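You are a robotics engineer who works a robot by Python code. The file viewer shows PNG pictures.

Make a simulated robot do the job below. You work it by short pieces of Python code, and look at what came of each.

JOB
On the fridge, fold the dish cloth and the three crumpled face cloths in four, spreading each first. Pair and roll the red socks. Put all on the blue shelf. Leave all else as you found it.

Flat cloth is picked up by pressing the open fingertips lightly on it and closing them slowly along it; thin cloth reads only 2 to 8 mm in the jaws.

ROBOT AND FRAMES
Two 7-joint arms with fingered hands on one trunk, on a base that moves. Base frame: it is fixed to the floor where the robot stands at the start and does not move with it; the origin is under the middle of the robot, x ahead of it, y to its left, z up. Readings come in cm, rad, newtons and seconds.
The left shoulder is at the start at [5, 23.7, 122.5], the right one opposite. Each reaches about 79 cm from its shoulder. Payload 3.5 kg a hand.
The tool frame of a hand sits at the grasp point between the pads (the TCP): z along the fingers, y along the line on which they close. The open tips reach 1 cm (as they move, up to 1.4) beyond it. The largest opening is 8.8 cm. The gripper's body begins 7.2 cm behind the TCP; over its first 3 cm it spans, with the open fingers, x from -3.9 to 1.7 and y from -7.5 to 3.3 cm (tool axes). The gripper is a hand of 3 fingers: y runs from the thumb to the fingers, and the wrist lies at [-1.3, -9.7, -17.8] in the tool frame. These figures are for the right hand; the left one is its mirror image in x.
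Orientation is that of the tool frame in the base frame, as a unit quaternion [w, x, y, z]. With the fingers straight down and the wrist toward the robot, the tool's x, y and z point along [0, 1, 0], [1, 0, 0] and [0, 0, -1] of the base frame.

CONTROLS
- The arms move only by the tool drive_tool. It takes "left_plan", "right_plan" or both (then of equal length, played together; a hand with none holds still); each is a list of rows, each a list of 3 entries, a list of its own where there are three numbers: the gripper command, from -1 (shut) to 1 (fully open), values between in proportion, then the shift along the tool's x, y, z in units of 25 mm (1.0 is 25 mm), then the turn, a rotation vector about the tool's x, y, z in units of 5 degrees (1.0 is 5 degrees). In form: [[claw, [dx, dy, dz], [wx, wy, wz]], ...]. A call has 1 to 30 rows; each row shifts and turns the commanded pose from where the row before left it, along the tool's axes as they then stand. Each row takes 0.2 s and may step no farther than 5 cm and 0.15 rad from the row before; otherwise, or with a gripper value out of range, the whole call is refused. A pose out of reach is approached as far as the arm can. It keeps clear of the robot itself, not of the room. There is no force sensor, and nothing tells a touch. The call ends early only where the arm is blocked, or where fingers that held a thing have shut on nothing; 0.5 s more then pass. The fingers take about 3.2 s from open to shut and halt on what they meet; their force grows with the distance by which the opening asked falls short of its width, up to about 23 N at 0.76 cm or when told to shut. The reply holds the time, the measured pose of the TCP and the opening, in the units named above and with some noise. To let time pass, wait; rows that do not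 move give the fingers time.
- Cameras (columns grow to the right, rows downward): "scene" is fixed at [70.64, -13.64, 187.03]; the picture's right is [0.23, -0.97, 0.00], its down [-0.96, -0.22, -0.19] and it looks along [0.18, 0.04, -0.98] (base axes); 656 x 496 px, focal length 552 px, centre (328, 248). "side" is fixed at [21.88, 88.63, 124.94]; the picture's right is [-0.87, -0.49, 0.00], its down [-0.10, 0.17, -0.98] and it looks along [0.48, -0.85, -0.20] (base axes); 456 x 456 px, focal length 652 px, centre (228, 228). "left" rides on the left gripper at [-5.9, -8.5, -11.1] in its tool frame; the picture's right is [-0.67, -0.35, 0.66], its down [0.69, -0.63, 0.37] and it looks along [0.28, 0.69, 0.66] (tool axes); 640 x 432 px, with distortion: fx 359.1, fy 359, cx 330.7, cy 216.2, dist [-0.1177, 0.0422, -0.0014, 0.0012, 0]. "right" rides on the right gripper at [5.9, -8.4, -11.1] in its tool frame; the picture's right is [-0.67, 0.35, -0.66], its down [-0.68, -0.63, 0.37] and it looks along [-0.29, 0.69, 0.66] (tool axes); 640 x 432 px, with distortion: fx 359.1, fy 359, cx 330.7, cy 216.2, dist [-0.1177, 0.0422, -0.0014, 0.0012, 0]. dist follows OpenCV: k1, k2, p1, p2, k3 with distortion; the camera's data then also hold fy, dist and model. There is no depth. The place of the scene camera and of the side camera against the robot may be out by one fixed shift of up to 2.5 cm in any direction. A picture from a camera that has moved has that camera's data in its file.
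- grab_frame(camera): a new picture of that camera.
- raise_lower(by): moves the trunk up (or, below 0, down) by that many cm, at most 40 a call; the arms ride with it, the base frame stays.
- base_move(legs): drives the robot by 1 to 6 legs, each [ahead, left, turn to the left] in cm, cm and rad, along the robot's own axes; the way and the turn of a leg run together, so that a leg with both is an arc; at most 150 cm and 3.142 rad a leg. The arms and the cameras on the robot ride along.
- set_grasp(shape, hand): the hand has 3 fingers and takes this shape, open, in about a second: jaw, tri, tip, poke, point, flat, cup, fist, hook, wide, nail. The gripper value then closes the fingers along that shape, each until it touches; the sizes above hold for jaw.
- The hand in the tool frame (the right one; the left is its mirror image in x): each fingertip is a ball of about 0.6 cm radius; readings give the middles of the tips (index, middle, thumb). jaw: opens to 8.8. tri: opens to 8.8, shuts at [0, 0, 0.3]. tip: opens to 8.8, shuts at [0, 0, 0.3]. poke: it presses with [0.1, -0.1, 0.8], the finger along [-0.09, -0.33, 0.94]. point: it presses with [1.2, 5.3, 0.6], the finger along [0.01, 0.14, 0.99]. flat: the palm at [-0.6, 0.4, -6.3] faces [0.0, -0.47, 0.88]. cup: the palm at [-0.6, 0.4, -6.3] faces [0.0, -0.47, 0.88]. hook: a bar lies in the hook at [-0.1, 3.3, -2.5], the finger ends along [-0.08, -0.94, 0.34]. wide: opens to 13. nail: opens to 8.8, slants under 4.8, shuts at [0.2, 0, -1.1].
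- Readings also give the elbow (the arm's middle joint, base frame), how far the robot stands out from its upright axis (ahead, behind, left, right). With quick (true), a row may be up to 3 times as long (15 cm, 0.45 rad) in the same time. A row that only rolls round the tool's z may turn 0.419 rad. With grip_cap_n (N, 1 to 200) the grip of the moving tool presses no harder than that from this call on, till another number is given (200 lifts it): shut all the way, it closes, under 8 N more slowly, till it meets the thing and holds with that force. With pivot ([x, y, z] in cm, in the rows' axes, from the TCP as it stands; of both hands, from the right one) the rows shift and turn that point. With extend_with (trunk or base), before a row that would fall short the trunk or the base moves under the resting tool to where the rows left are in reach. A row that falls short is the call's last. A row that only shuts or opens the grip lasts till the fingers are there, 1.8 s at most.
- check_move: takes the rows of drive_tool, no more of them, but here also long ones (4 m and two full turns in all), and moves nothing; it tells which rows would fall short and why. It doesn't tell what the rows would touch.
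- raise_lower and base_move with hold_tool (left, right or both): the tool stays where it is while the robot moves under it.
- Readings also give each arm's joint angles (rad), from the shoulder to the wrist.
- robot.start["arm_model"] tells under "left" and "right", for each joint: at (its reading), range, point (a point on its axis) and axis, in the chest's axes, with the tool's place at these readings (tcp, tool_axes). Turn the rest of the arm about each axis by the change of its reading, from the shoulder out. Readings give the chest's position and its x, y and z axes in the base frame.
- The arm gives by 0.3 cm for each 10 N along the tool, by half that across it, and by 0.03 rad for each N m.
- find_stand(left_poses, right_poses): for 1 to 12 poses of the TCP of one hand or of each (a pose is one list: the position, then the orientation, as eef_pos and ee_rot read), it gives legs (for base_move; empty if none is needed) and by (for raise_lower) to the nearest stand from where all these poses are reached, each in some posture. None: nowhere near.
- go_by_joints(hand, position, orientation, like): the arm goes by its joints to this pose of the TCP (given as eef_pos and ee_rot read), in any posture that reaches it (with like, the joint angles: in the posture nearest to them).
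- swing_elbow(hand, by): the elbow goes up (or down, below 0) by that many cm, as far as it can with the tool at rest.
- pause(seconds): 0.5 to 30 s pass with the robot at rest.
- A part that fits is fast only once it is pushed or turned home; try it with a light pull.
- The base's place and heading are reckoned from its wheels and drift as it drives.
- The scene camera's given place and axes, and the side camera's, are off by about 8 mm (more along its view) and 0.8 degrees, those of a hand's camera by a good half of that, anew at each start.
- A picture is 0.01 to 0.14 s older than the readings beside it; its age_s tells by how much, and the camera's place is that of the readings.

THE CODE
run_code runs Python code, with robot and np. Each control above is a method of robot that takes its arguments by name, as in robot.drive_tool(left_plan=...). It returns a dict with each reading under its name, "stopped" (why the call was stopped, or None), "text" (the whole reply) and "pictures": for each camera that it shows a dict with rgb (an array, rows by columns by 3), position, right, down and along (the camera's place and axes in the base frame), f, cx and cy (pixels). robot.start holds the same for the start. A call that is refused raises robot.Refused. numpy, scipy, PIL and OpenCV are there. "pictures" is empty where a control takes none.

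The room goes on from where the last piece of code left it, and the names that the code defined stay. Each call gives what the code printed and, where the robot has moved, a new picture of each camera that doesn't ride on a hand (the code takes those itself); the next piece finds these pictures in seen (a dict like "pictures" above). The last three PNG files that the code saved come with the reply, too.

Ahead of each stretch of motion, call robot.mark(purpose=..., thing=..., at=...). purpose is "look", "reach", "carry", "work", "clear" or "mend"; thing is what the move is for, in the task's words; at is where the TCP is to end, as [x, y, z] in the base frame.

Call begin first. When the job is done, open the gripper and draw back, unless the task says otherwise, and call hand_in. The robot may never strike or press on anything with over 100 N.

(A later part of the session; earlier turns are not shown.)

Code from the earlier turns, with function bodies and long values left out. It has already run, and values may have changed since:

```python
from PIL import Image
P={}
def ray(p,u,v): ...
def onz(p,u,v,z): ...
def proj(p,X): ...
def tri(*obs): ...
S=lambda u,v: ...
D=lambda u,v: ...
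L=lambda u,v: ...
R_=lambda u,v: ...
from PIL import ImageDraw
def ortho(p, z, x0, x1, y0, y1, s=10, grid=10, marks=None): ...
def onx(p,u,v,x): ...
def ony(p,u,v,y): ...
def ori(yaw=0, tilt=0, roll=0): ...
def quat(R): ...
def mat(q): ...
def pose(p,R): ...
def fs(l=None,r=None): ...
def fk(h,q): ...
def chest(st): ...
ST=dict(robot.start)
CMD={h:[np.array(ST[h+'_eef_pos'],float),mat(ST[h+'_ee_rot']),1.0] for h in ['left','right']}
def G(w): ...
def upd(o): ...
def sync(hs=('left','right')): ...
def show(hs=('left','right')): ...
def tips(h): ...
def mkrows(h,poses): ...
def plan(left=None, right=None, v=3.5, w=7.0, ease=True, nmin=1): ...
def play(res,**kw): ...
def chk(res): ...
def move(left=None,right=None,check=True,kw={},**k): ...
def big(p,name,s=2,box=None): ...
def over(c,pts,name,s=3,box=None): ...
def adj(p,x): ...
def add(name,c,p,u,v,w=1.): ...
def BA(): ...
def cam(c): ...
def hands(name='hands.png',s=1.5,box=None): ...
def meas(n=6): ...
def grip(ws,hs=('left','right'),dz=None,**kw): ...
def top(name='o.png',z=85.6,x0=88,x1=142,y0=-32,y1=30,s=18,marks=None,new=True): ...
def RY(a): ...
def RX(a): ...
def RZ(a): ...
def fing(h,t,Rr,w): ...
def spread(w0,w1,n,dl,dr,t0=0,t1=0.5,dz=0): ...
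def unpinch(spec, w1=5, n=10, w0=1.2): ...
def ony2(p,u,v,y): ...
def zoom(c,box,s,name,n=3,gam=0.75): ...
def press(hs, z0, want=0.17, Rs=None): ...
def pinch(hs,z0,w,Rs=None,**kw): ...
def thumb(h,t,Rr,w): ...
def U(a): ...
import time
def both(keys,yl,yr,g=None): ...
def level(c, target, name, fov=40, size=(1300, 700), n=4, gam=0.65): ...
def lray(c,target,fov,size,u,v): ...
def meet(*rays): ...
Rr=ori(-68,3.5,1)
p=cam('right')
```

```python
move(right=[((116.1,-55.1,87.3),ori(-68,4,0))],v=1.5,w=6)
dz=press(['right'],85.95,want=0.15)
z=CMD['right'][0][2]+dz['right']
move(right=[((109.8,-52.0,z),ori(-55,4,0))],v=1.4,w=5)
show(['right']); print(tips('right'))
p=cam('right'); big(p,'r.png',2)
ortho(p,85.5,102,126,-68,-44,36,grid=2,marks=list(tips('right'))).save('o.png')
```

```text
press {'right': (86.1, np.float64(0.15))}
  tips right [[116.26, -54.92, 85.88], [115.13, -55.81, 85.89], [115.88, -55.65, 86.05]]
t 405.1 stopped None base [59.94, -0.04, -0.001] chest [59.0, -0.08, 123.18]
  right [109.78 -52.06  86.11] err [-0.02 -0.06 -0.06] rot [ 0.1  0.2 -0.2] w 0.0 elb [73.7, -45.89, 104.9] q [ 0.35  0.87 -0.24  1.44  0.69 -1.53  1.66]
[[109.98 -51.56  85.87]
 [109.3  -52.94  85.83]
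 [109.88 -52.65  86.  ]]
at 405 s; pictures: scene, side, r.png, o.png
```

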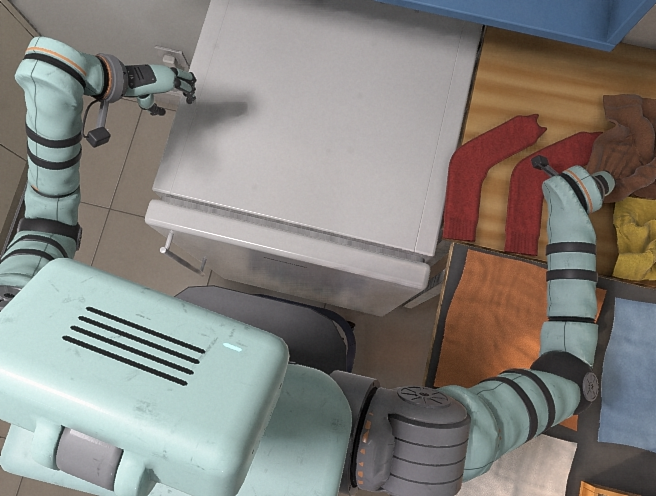

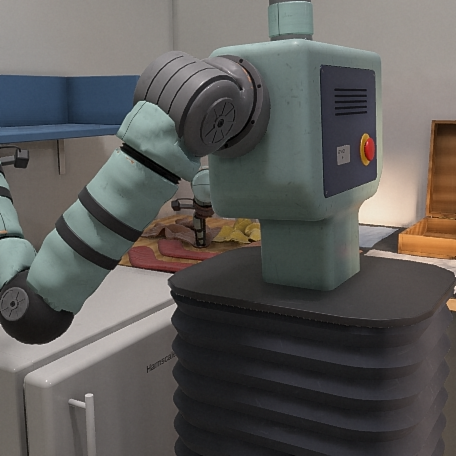

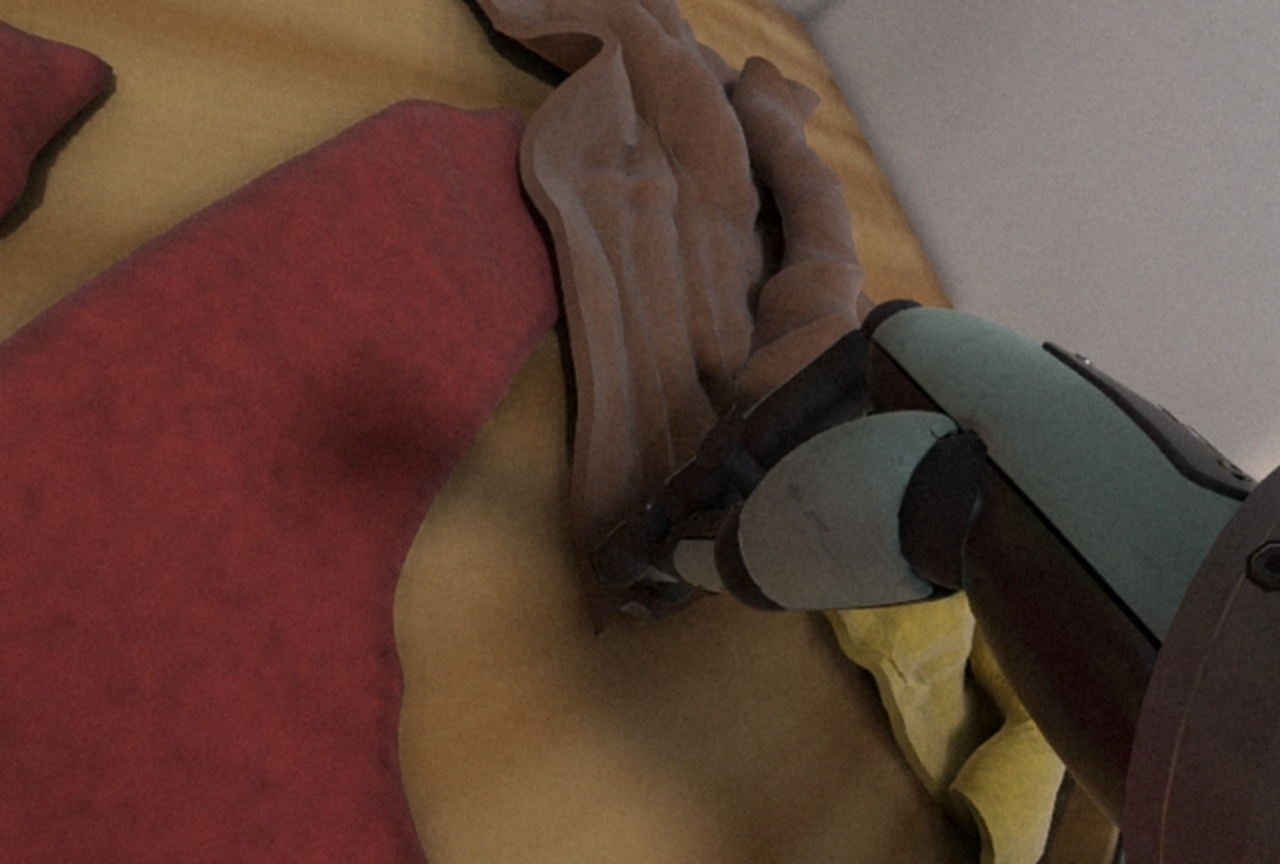

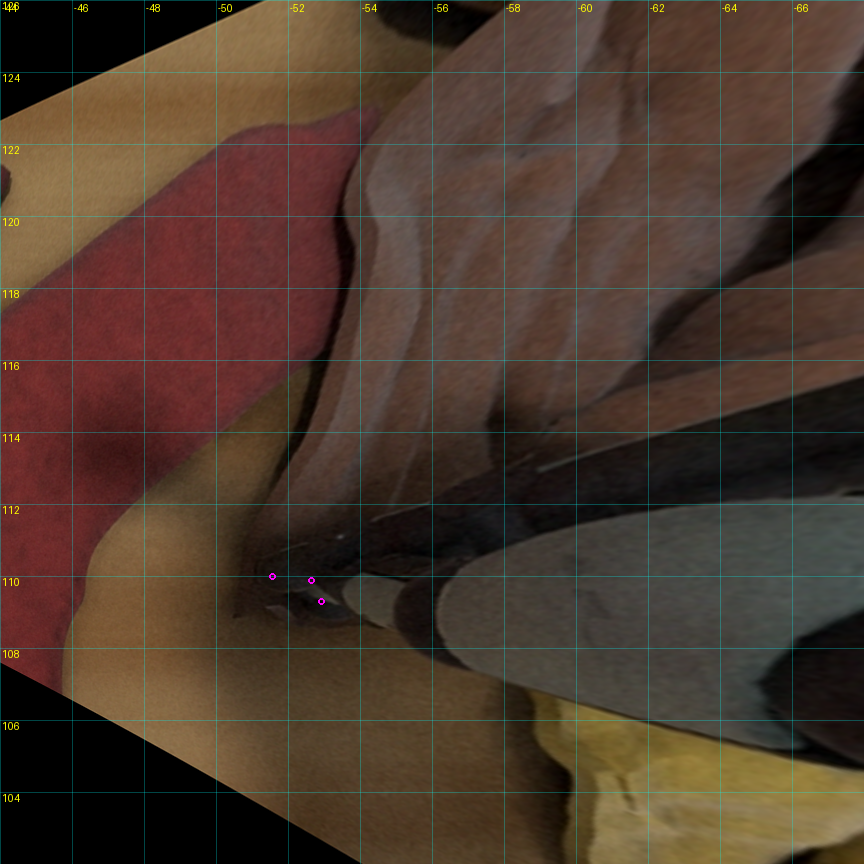

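```python
Rr=ori(-47,2,0)
move(right=[((110.2,-52.3,87.2),None),((111.8,-53.5,87.3),Rr,G(4.2))],v=0.8,w=4,nmin=9)
print(tips('right'))
dz=press(['right'],85.95,want=0.22); show(['right'])
big(cam('right'),'r0.png',2,(160,150,480,432))
grip([3.8,3.4,3.0,2.6,2.2,1.8,1.4,0,0],hs=['right'],dz=dz); show(['right']); print(ST['right_fingertips'])
big(cam('right'),'r.png',2)
```

```text
[[113.95 -55.22  86.76]
 [112.83 -56.28  86.66]
 [109.83 -51.6   86.66]]
  press {'right': (86.22, np.float64(0.27))}
  tips right [[113.96, -55.23, 85.94], [112.81, -56.29, 86.03], [109.81, -51.7, 85.86]]
t 408.4 stopped None base [59.94, -0.04, -0.001] chest [58.93, -0.09, 123.18]
  right [111.68 -53.63  86.22] err [-0.12 -0.13  0.02] rot [ 0.2 -0.2 -0.4] w 4.04 elb [74.9, -46.4, 106.3] q [ 0.41  0.91 -0.25  1.31  0.76 -1.34  1.41]
t 410.9 stopped None base [59.94, -0.04, -0.001] chest [59.0, -0.1, 123.18]
  right [111.69 -53.63  86.06] err [-0.11 -0.13 -0.14] rot [ 0.1 -0.2 -0.4] w 1.0 elb [74.9, -46.4, 106.3] q [ 0.4   0.9  -0.26  1.31  0.75 -1.34  1.41]
[[0.47, 0.89, 0.17], [-0.89, 0.88, 0.3], [0.04, -0.44, 0.01]]
at 411 s; pictures: scene, side, r0.png, r.png
```

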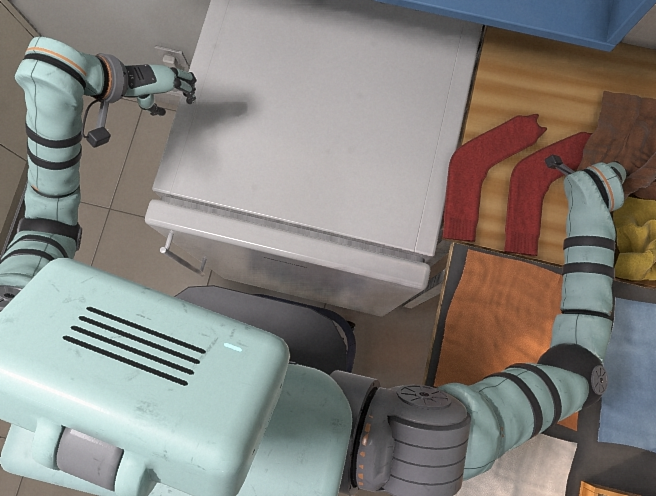

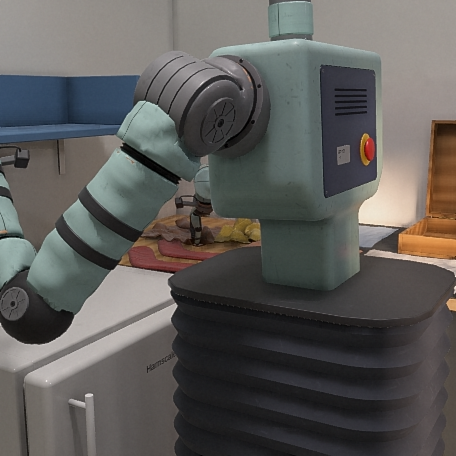

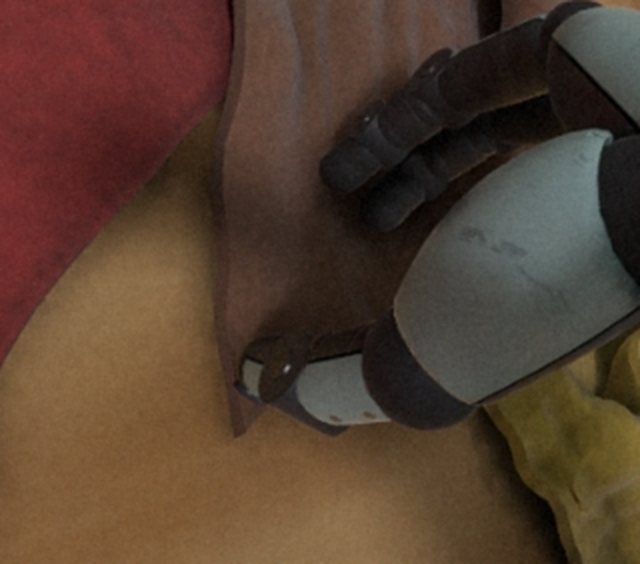

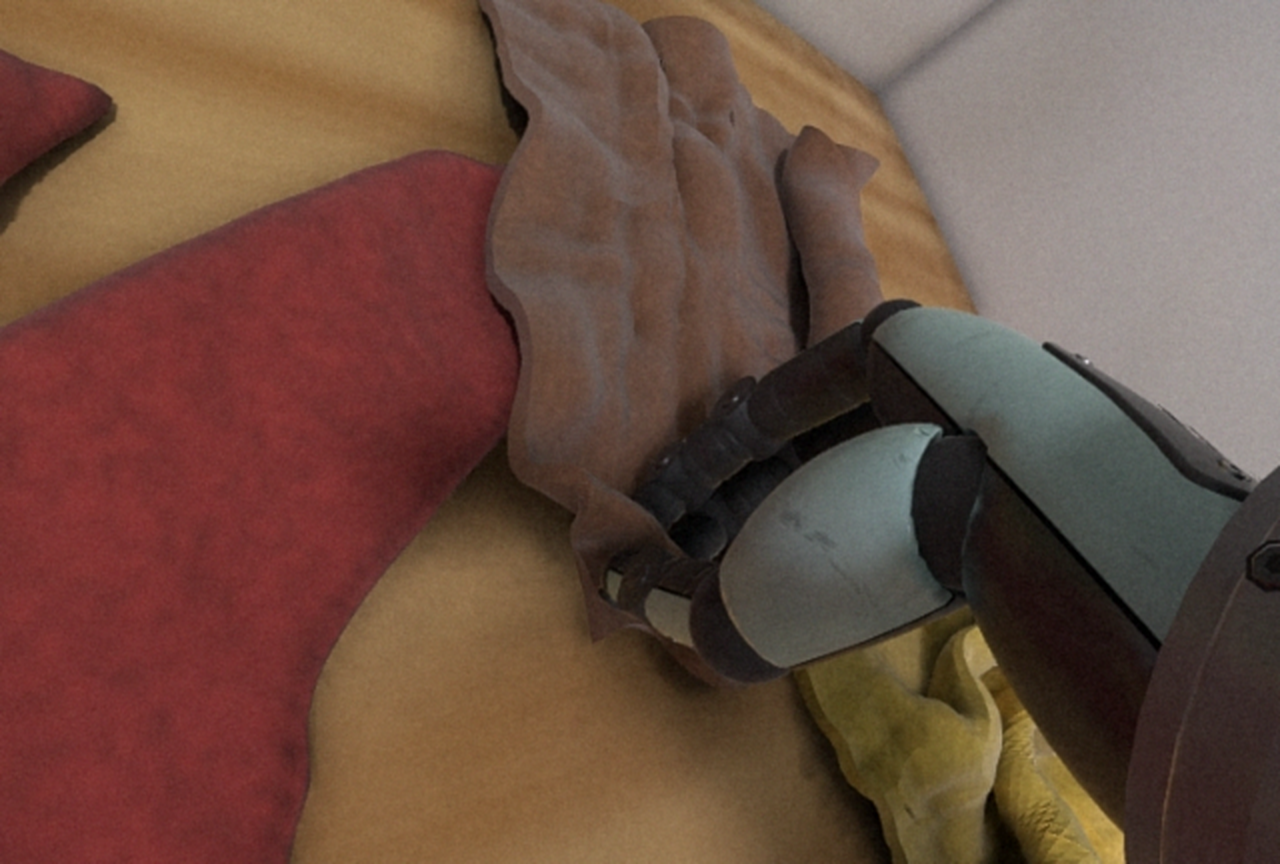

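```python
robot.mark(purpose='carry',thing='brown face cloth',at=[100,-8,120])
move(right=[((112,-54,90),None),((115,-58,106),ori(-42,10)),((113,-56,120),ori(-35,22))],v=3,w=6)
show(['right']); zoom('side',(100,60,300,280),4,'s0.png')
move(right=[((106,-40,121.5),ori(-20,25)),((101,-8,120),ori(0,25))],
     left=[((100,21,102),ori(-70,20)),((98,20,100),ori(-85,35),G(4))],v=3,w=6)
show()
upd(robot.pause(seconds=1))
zoom('side',(0,60,260,340),3.5,'s.png'); level('left',(101,-6,102),'l.png',fov=75,size=(1000,1100))
```

```text
t 414.3 stopped None base [59.94, -0.04, -0.001] chest [59.01, -0.17, 123.2]
  right [112.91 -56.29 119.82] err [-0.09 -0.29 -0.18] rot [ 0.1  0.2 -0.3] w 0.36 elb [74.4, -52.0, 118.9] q [ 0.56  1.31  0.04  1.66  1.14 -1.63  1.24]
right hand would fall short: row 14 (row 14: joint 4, 6 at its end (1 is at the shoulder); short by 1.0 cm and 0.017 rad; another posture of the arm reaches the last pose; with extend_with the robot looks for a place from which the rows are in reach)
left fingertips at the last pose, as now bent (base frame): [[97.8, 17.8, 100.9], [99.3, 17.9, 101.0], [98.0, 21.9, 98.3]]
right fingertips at the last pose, as now bent (base frame): [[101.8, -7.5, 120.0], [102.0, -9.0, 119.9], [100.7, -8.3, 119.7]]
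Traceback (most recent call last):
  File "code118", line 4, in <module>
    move(right=[((106,-40,121.5),ori(-20,25)),((101,-8,120),ori(0,25))],
    ~~~~^^^^^^^^^^^^^^^^^^^^^^^^^^^^^^^^^^^^^^^^^^^^^^^^^^^^^^^^^^^^^^^^
  File "code6", line 69, in move
    if check and not chk(res): raise RuntimeError('would fall short')
                               ^^^^^^^^^^^^^^^^^^^^^^^^^^^^^^^^^^^^^^
RuntimeError: would fall short
at 415 s; pictures: scene, side, s0.png
```

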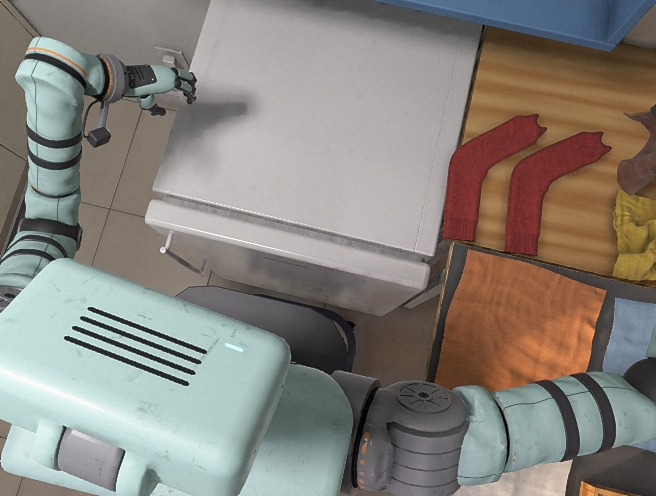

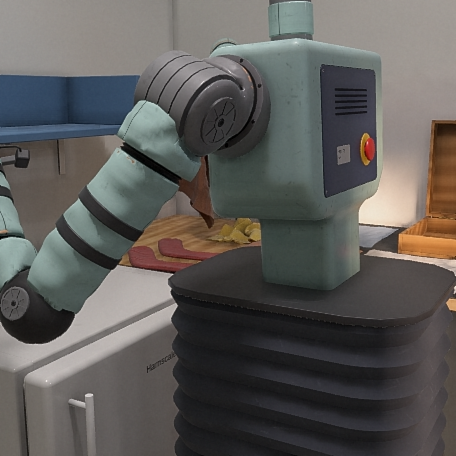

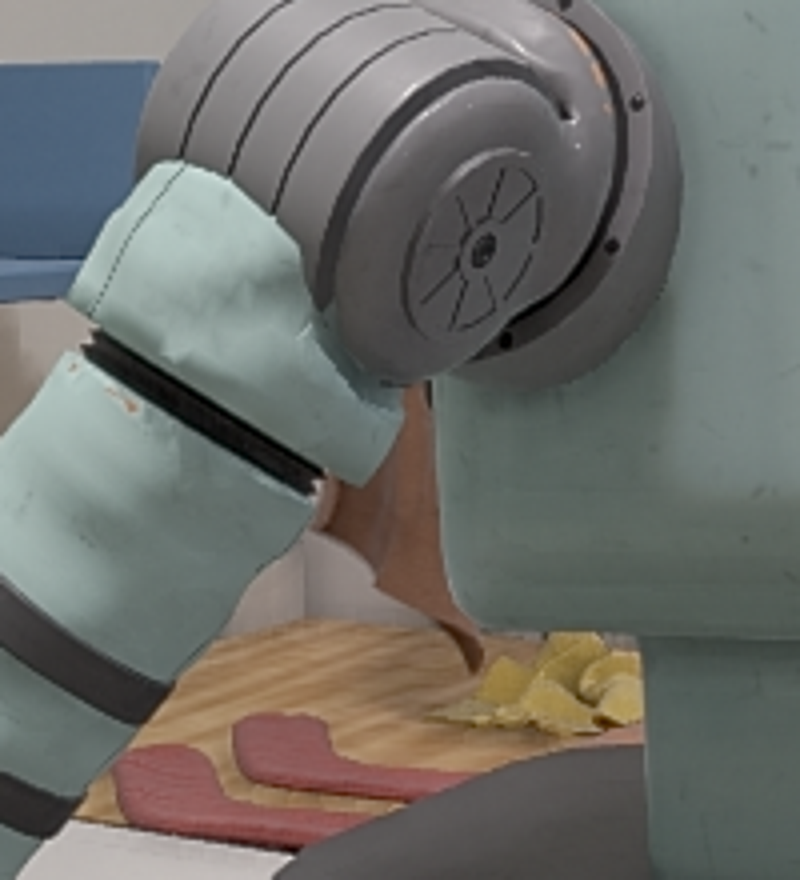

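```python
for x,t,yw in [(105,20,0),(107,20,0),(107,15,10),(108,25,15)]:
    res=plan(right=[((108,-40,120),ori(-20,22)),((x,-8,118.5),ori(yw,t))],
     left=[((101,21,102),ori(-70,20)),((100,20,100),ori(-85,35),G(4))],v=3,w=6)
    if chk(res): print('use',x,t,yw); play(res); break
show()
zoom('side',(0,60,260,340),3.5,'s.png'); level('left',(106,-6,102),'l.png',fov=75,size=(1000,1100))
```

```text
use 105 20 0
t 422.4 stopped None base [59.94, -0.04, -0.001] chest [59.04, -0.02, 123.21]
  left [100.11  19.98  99.81] err [ 0.11 -0.02 -0.19] rot [0.2 0.5 0.4] w 3.88 elb [74.4, 32.6, 96.3] q [ 0.34  0.29  0.34  1.79  2.4  -2.3  -0.21]
  right [105.11  -8.23 118.41] err [ 0.11 -0.23 -0.09] rot [ 0.4 -0.  -0.2] w 0.36 elb [92.0, -36.7, 122.8] q [ 1.36  0.79 -0.84  2.29  1.61 -2.43  2.34]
at 423 s; pictures: scene, side, s.png, l.png
```

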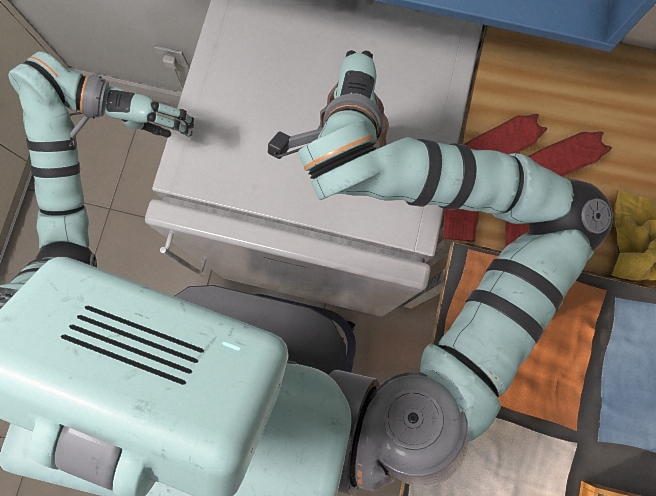

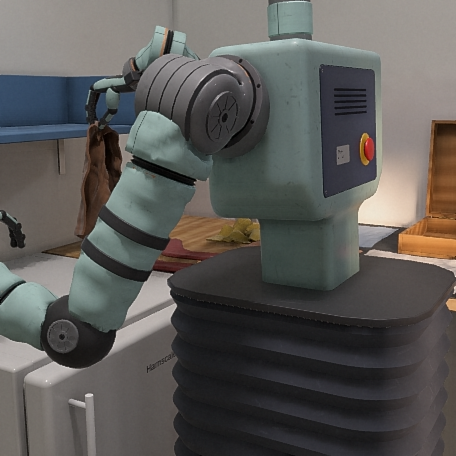

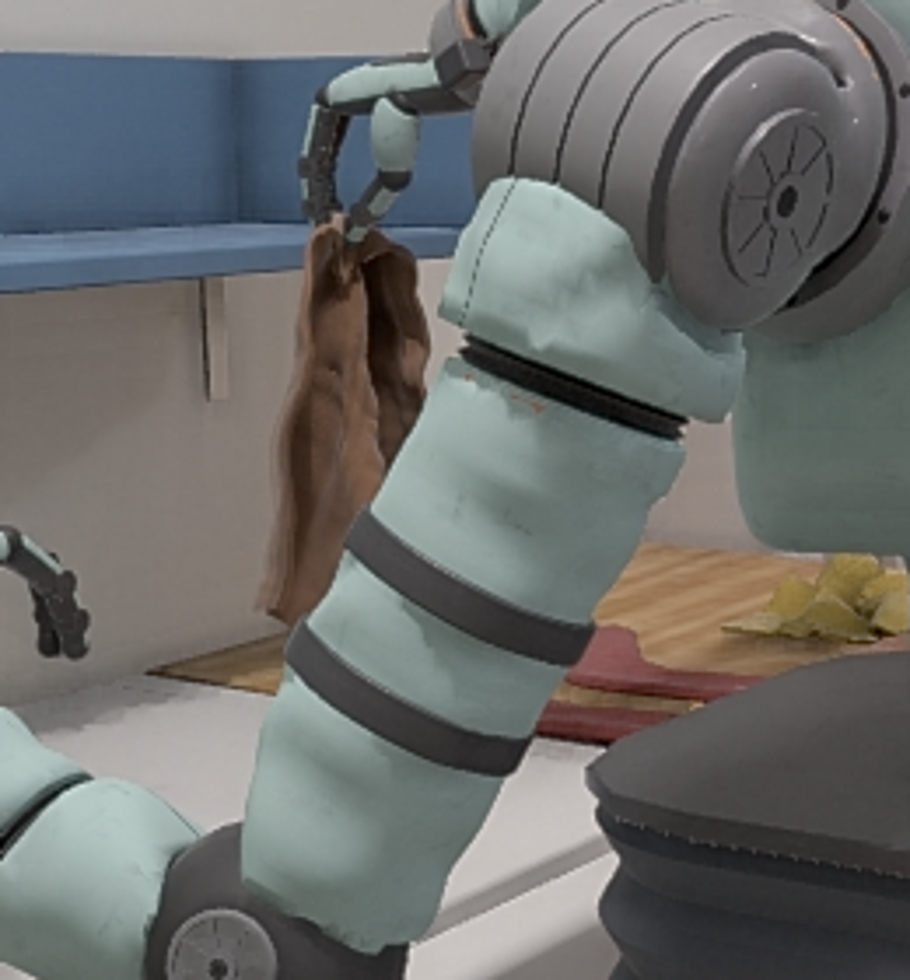

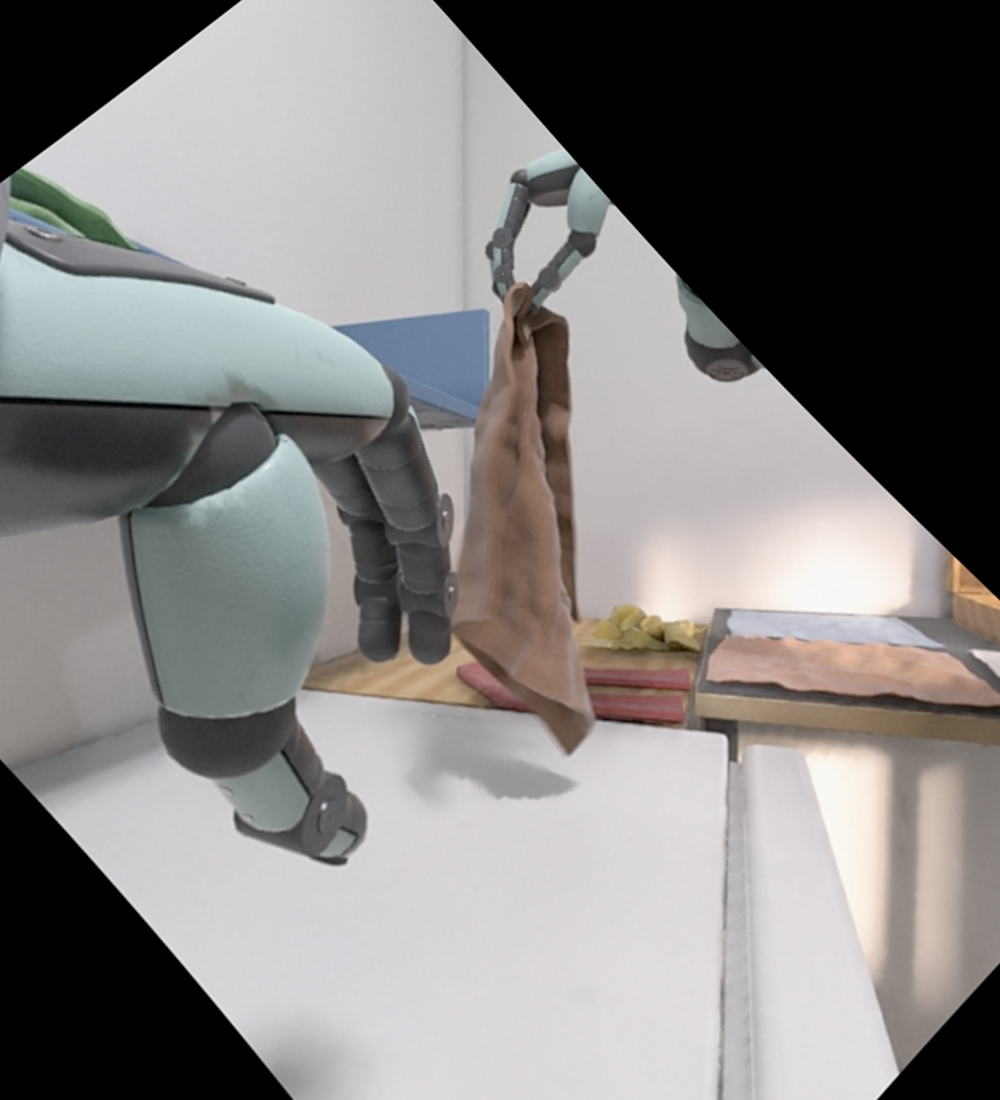

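```python
time.sleep(2)
level('left',(105,-7,102),'l.png',fov=26,size=(700,1300))
zoom('side',(50,100,160,270),7,'s.png')
zoom('right',(0,0,640,432),2,'r.png')
```

```text
at 427 s; pictures: l.png, s.png, r.png
```

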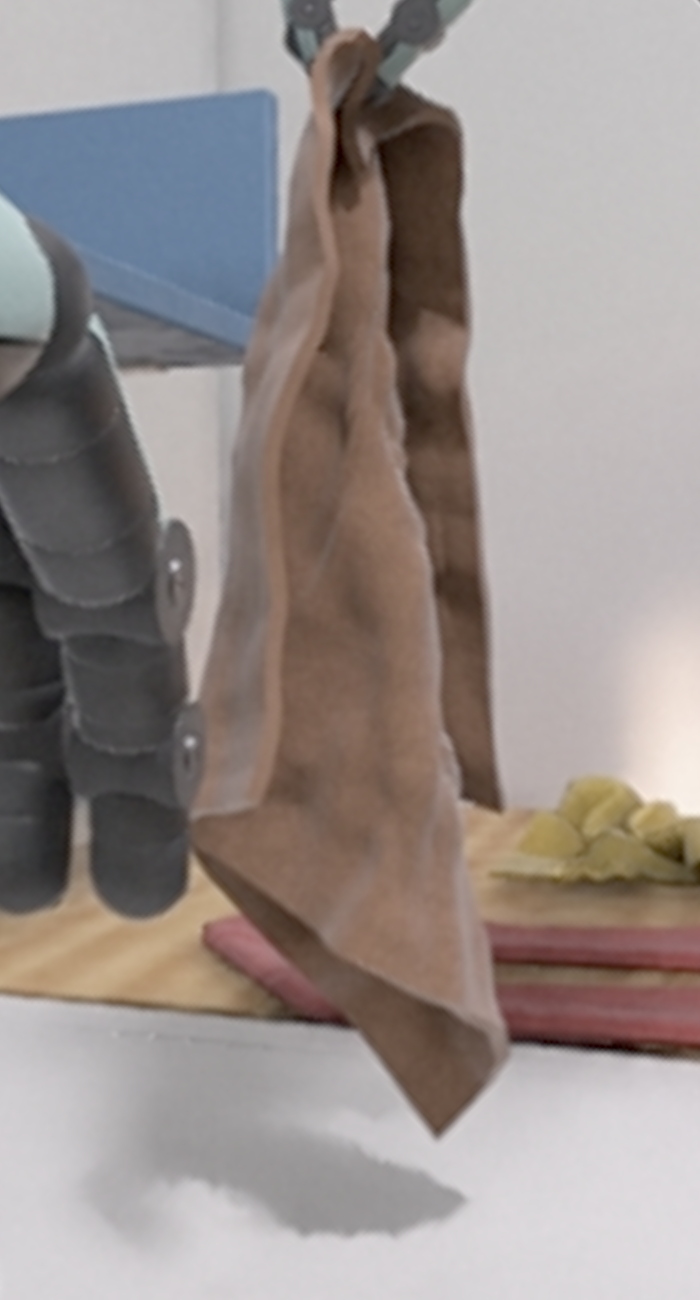

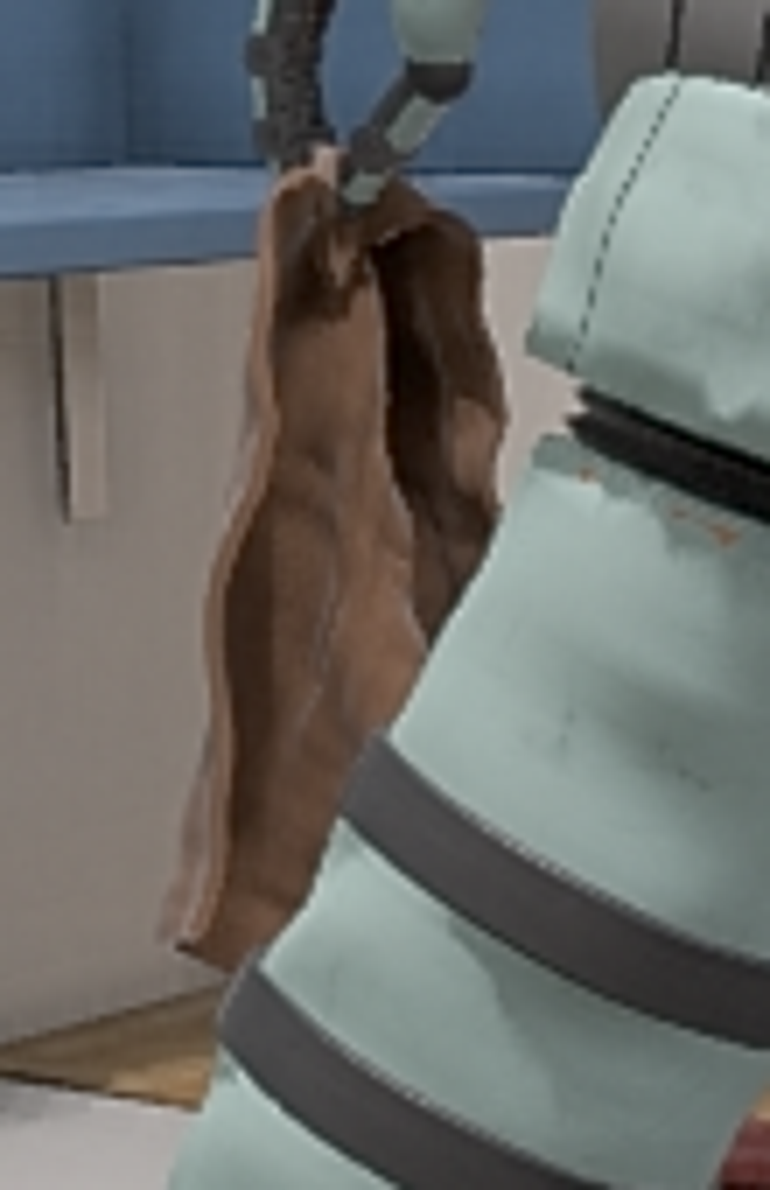

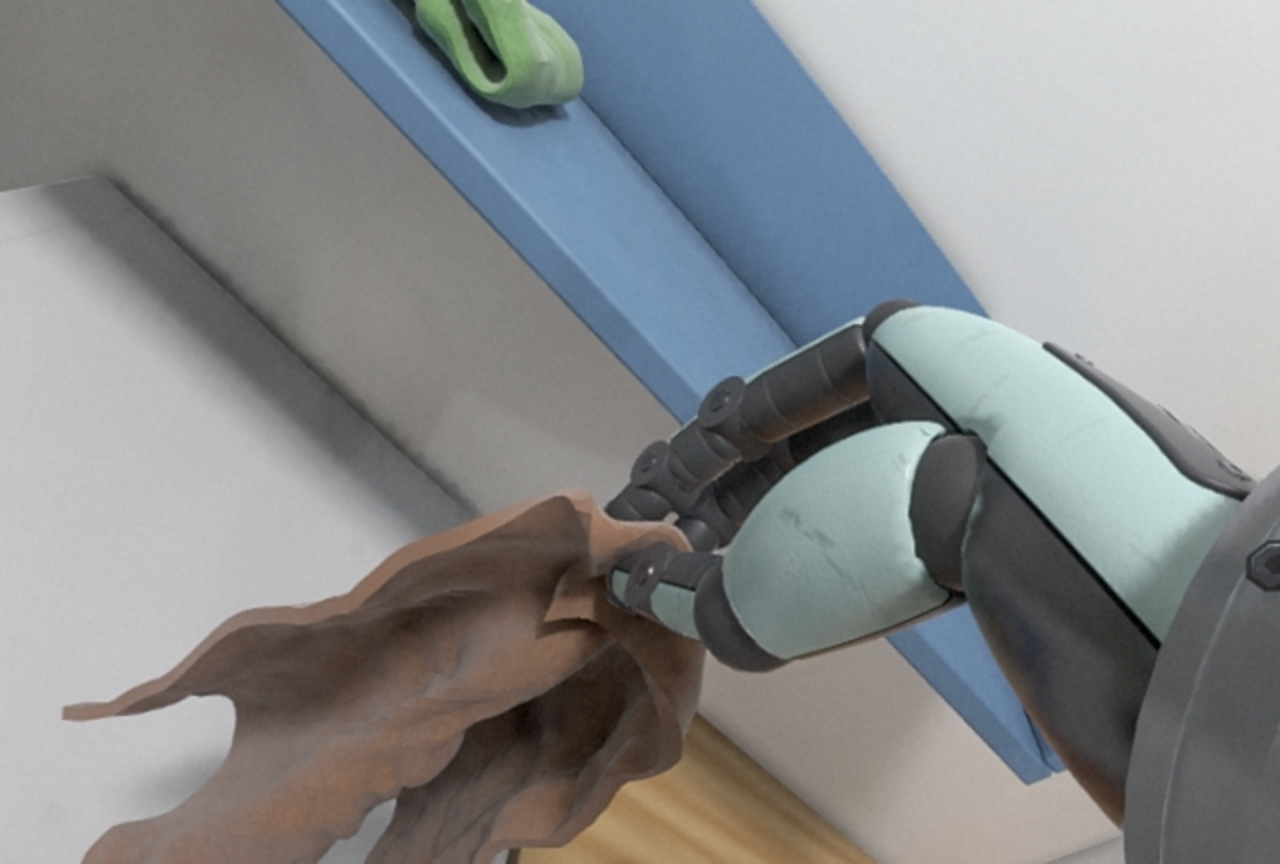

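```python
def pray(p,u,v):
    X=onz(p,u,v,p['position'][2]-10) 
    d=X-p['position']; d/=np.linalg.norm(d)
    if d@p['along']<0: d=-d
    return p['position'],d
cl=P['left']['position']; T=(105,-7,102)
L=lambda u,v: lray(cl,T,26,(700,1300),u,v)
print('F',meet(L(258,808),pray(P['right'],32,356)),meet(L(258,808),pray(P['side'],50+183/7,100+945/7)))
print('valley',meet(L(190,822),pray(P['right'],112,349)))
print('edge',meet(L(272,520),pray(P['right'],122,309)),meet(L(326,300),pray(P['right'],205,276)))
print('tip',meet(L(345,205),pray(P['right'],272,310)))
print(cl)
```

```text
F (array([105.66,  -1.47,  98.47]), [0.03, 0.03]) (array([105.41,  -0.83,  98.66]), [0.1, 0.1])
valley (array([109.43,  -5.42,  97.43]), [0.33, 0.33])
edge (array([106.55,  -3.56, 105.8 ]), [0.6, 0.6]) (array([106.04,  -5.41, 112.02]), [1.09, 1.09])
tip (array([105.76,  -8.4 , 114.54]), [0.22, 0.22])
[ 92.81  32.74 104.38]
at 427 s; pictures: none, as the robot has not moved
```

```python
Rg=RZ(24)@RX(-68)@ori(0)
print(Rg.round(2))
g0=np.array([106.5,-3.1,100.1]); a=Rg[:,2]
res=plan(left=[((101,13,102),RZ(-20)@RX(-55)@ori(0),G(3.2)),(g0-6*a,Rg)],v=3,w=7)
print(len(res['left']),chk(res))
o=robot.check_move(left_plan=mkrows('left',res['left'])); print(o['text'])
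print(robot.start['arm_model']['left'].keys() if hasattr(robot.start['arm_model']['left'],'keys') else '')
print(robot.start['arm_model']['left'])
```

```text
[[-0.15  0.91  0.38]
 [ 0.34  0.41 -0.85]
 [-0.93  0.   -0.37]]
19 True
every row is in reach
left fingertips at the last pose, as now bent (base frame): [[107.0, 2.5, 102.5], [106.8, 3.1, 101.2], [102.1, 0.7, 102.1]]
dict_keys(['at', 'range', 'point', 'axis', 'slides', 'tcp', 'tool_axes'])
{'at': [1.17094, -0.2412, 0.45413, 1.83486, 0.78243, -2.83738, 1.00147], 'range': [[-1.15192, 2.96706], [-0.40143, 2.56563], [-2.56563, 2.56563], [0.03491, 2.51327], [-2.86234, 2.86234], [-2.86234, 2.86234], [-3.00197, 3.00197]], 'point': [[3.65, 17.39, 0.09], [5.48, 23.77, 1.25], [12.63, 20.21, -2.98], [30.9, 12.32, -10.49], [36.54, 13.51, -2.82], [42.96, 18.16, 14.93], [46.6, 18.16, 10.81]], 'axis': [[0.0008, -0.9556, -0.2948], [0.3867, -0.2716, 0.8813], [-0.7908, 0.3939, 0.4684], [-0.2566, -0.9082, 0.3306], [-0.33, -0.2391, -0.9132], [-0.8772, -0.4677, -0.1083], [-0.6628, 0.0003, 0.7488]], 'slides': [False, False, False, False, False, False, False], 'tcp': [54.02, 16.88, -2.03], 'tool_axes': [[-0.0009, 1.0, -0.0012], [0.9969, 0.001, 0.0786], [0.0786, -0.0012, -0.9969]]}
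at 428 s; pictures: scene, side
```

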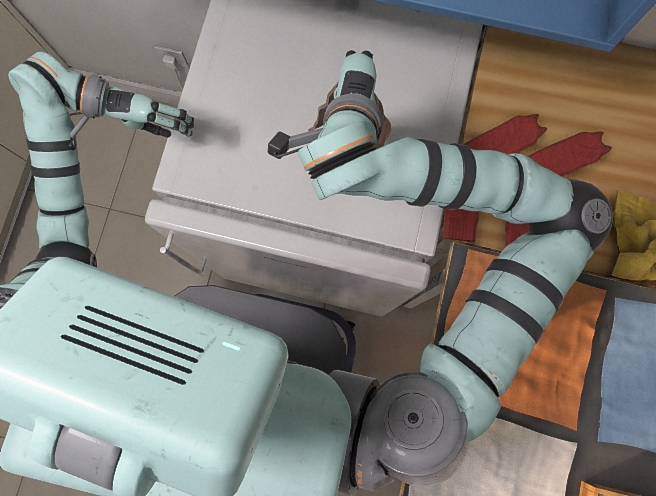

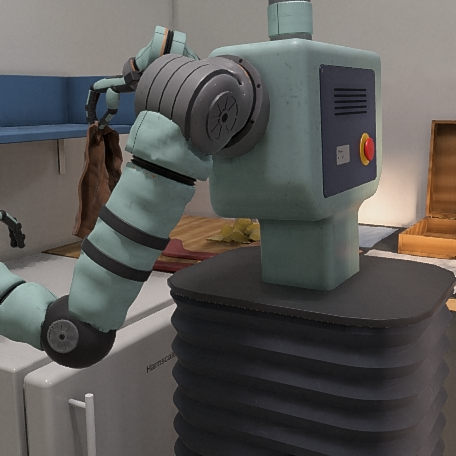

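```python
robot.mark(purpose='reach',thing='brown face cloth',at=list(g0))
play(res); show()
p=cam('left'); im=Image.fromarray(p['rgb']).resize((1280,864),Image.LANCZOS); d=ImageDraw.Draw(im)
for X in [(105.6,-1.4,98.5),g0]:
    u,v=proj(p,np.array([X],float))[0]*2; d.ellipse([u-4,v-4,u+4,v+4],outline=(255,0,255),width=2)
im.save('l.png'); zoom('right',(0,150,400,432),3,'r.png')
```

```text
t 431.9 stopped None base [59.94, -0.04, -0.001] chest [58.99, -0.09, 123.21]
  left [104.46   1.92 102.25] err [ 0.22 -0.06 -0.1 ] rot [-0.2  0.1  0.3] w 3.16 elb [64.4, 19.2, 93.3] q [ 0.02 -0.13 -0.31  2.21  0.43 -1.13  1.4 ]
  right [105.14  -8.31 118.41] err [ 0.14 -0.31 -0.09] rot [ 0.4 -0.  -0.2] w 0.36 elb [92.0, -36.7, 122.71] q [ 1.36  0.79 -0.84  2.29  1.61 -2.43  2.34]
at 432 s; pictures: scene, side, l.png, r.png
```

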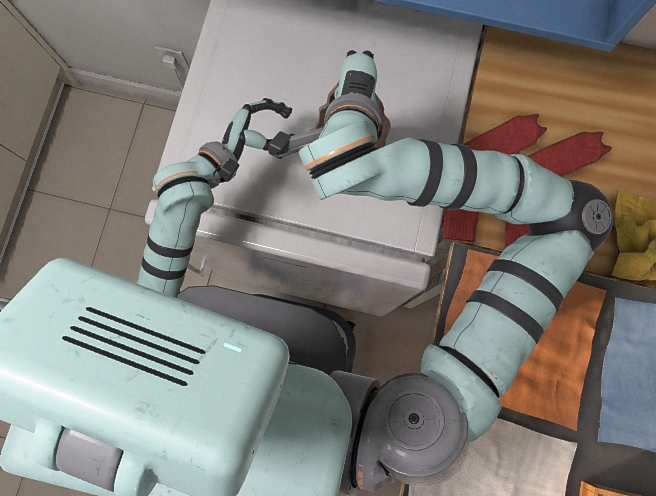

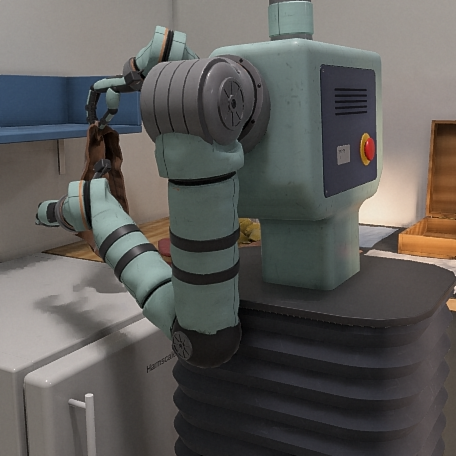

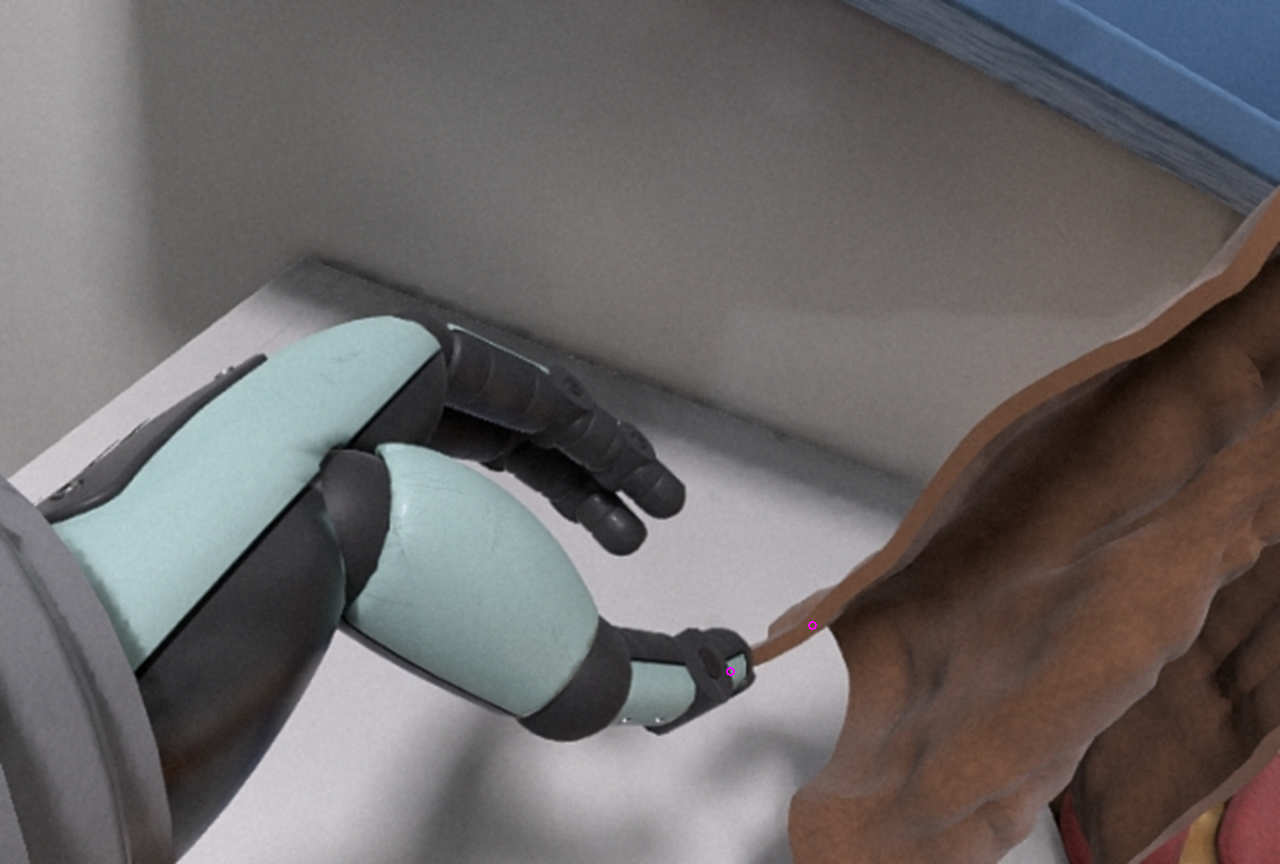

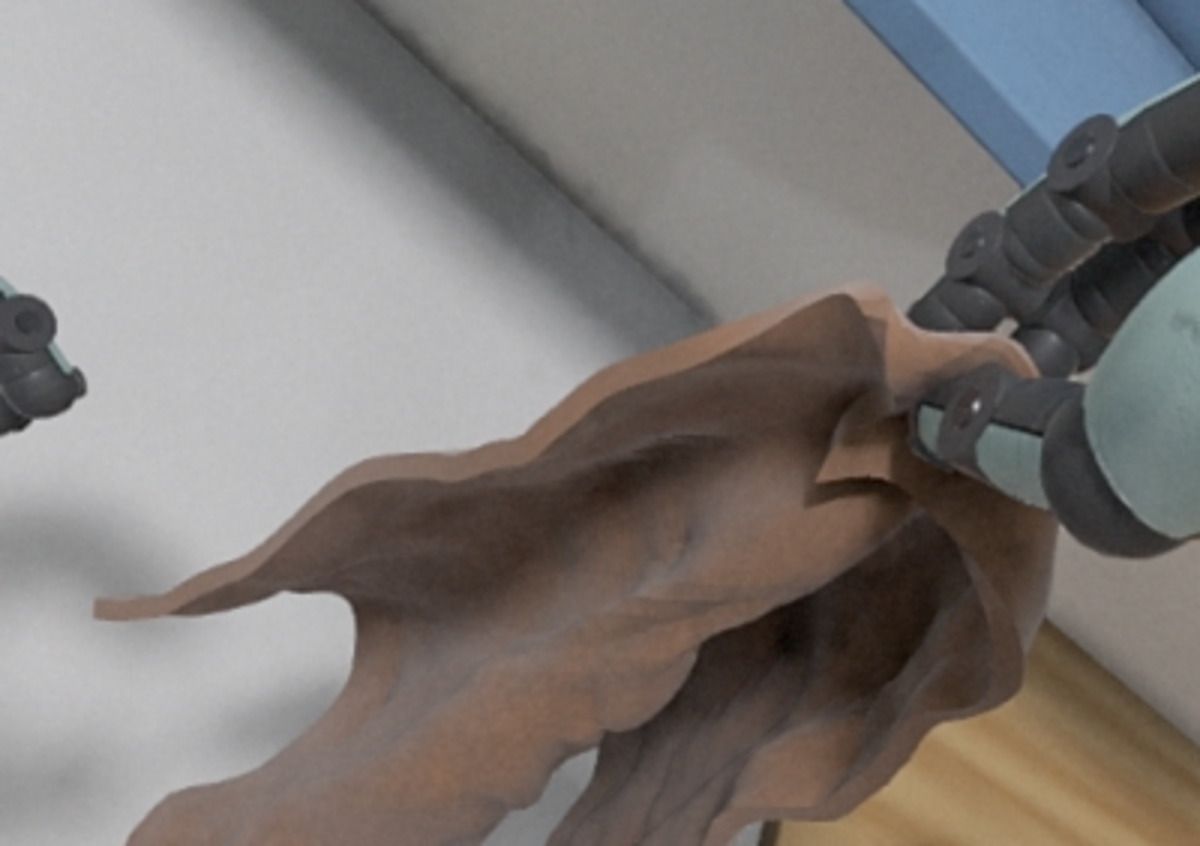

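```python
upd(robot.swing_elbow(hand='left',by=12)); show(['left'])
Rg=RZ(30)@RX(-68)@ori(0)
g0=np.array([106.6,-3.5,100.1])
move(left=[(g0,Rg)],v=1.6,w=4)
zoom('right',(0,150,400,432),3,'r.png',n=1); big(cam('left'),'l.png',2); show(['left'])
```

```text
t 433.6 stopped None base [59.94, -0.04, -0.001] chest [59.08, -0.04, 123.15]
  left [104.46   2.02 102.2 ] err [ 0.22  0.04 -0.15] rot [-0.1  0.1  0.2] w 3.16 elb [80.7, 41.0, 104.8] q [ 0.63  0.76 -1.01  2.24  0.13 -1.19  2.82]
t 435.3 stopped None base [59.94, -0.04, -0.001] chest [59.03, -0.09, 123.19]
  left [106.84  -3.51  99.96] err [ 0.24 -0.01 -0.14] rot [-0.1  0.2  0.3] w 3.16 elb [78.3, 31.4, 97.8] q [ 0.5   0.37 -0.88  2.03  0.   -1.25  2.61]
at 436 s; pictures: scene, side, r.png, l.png
```

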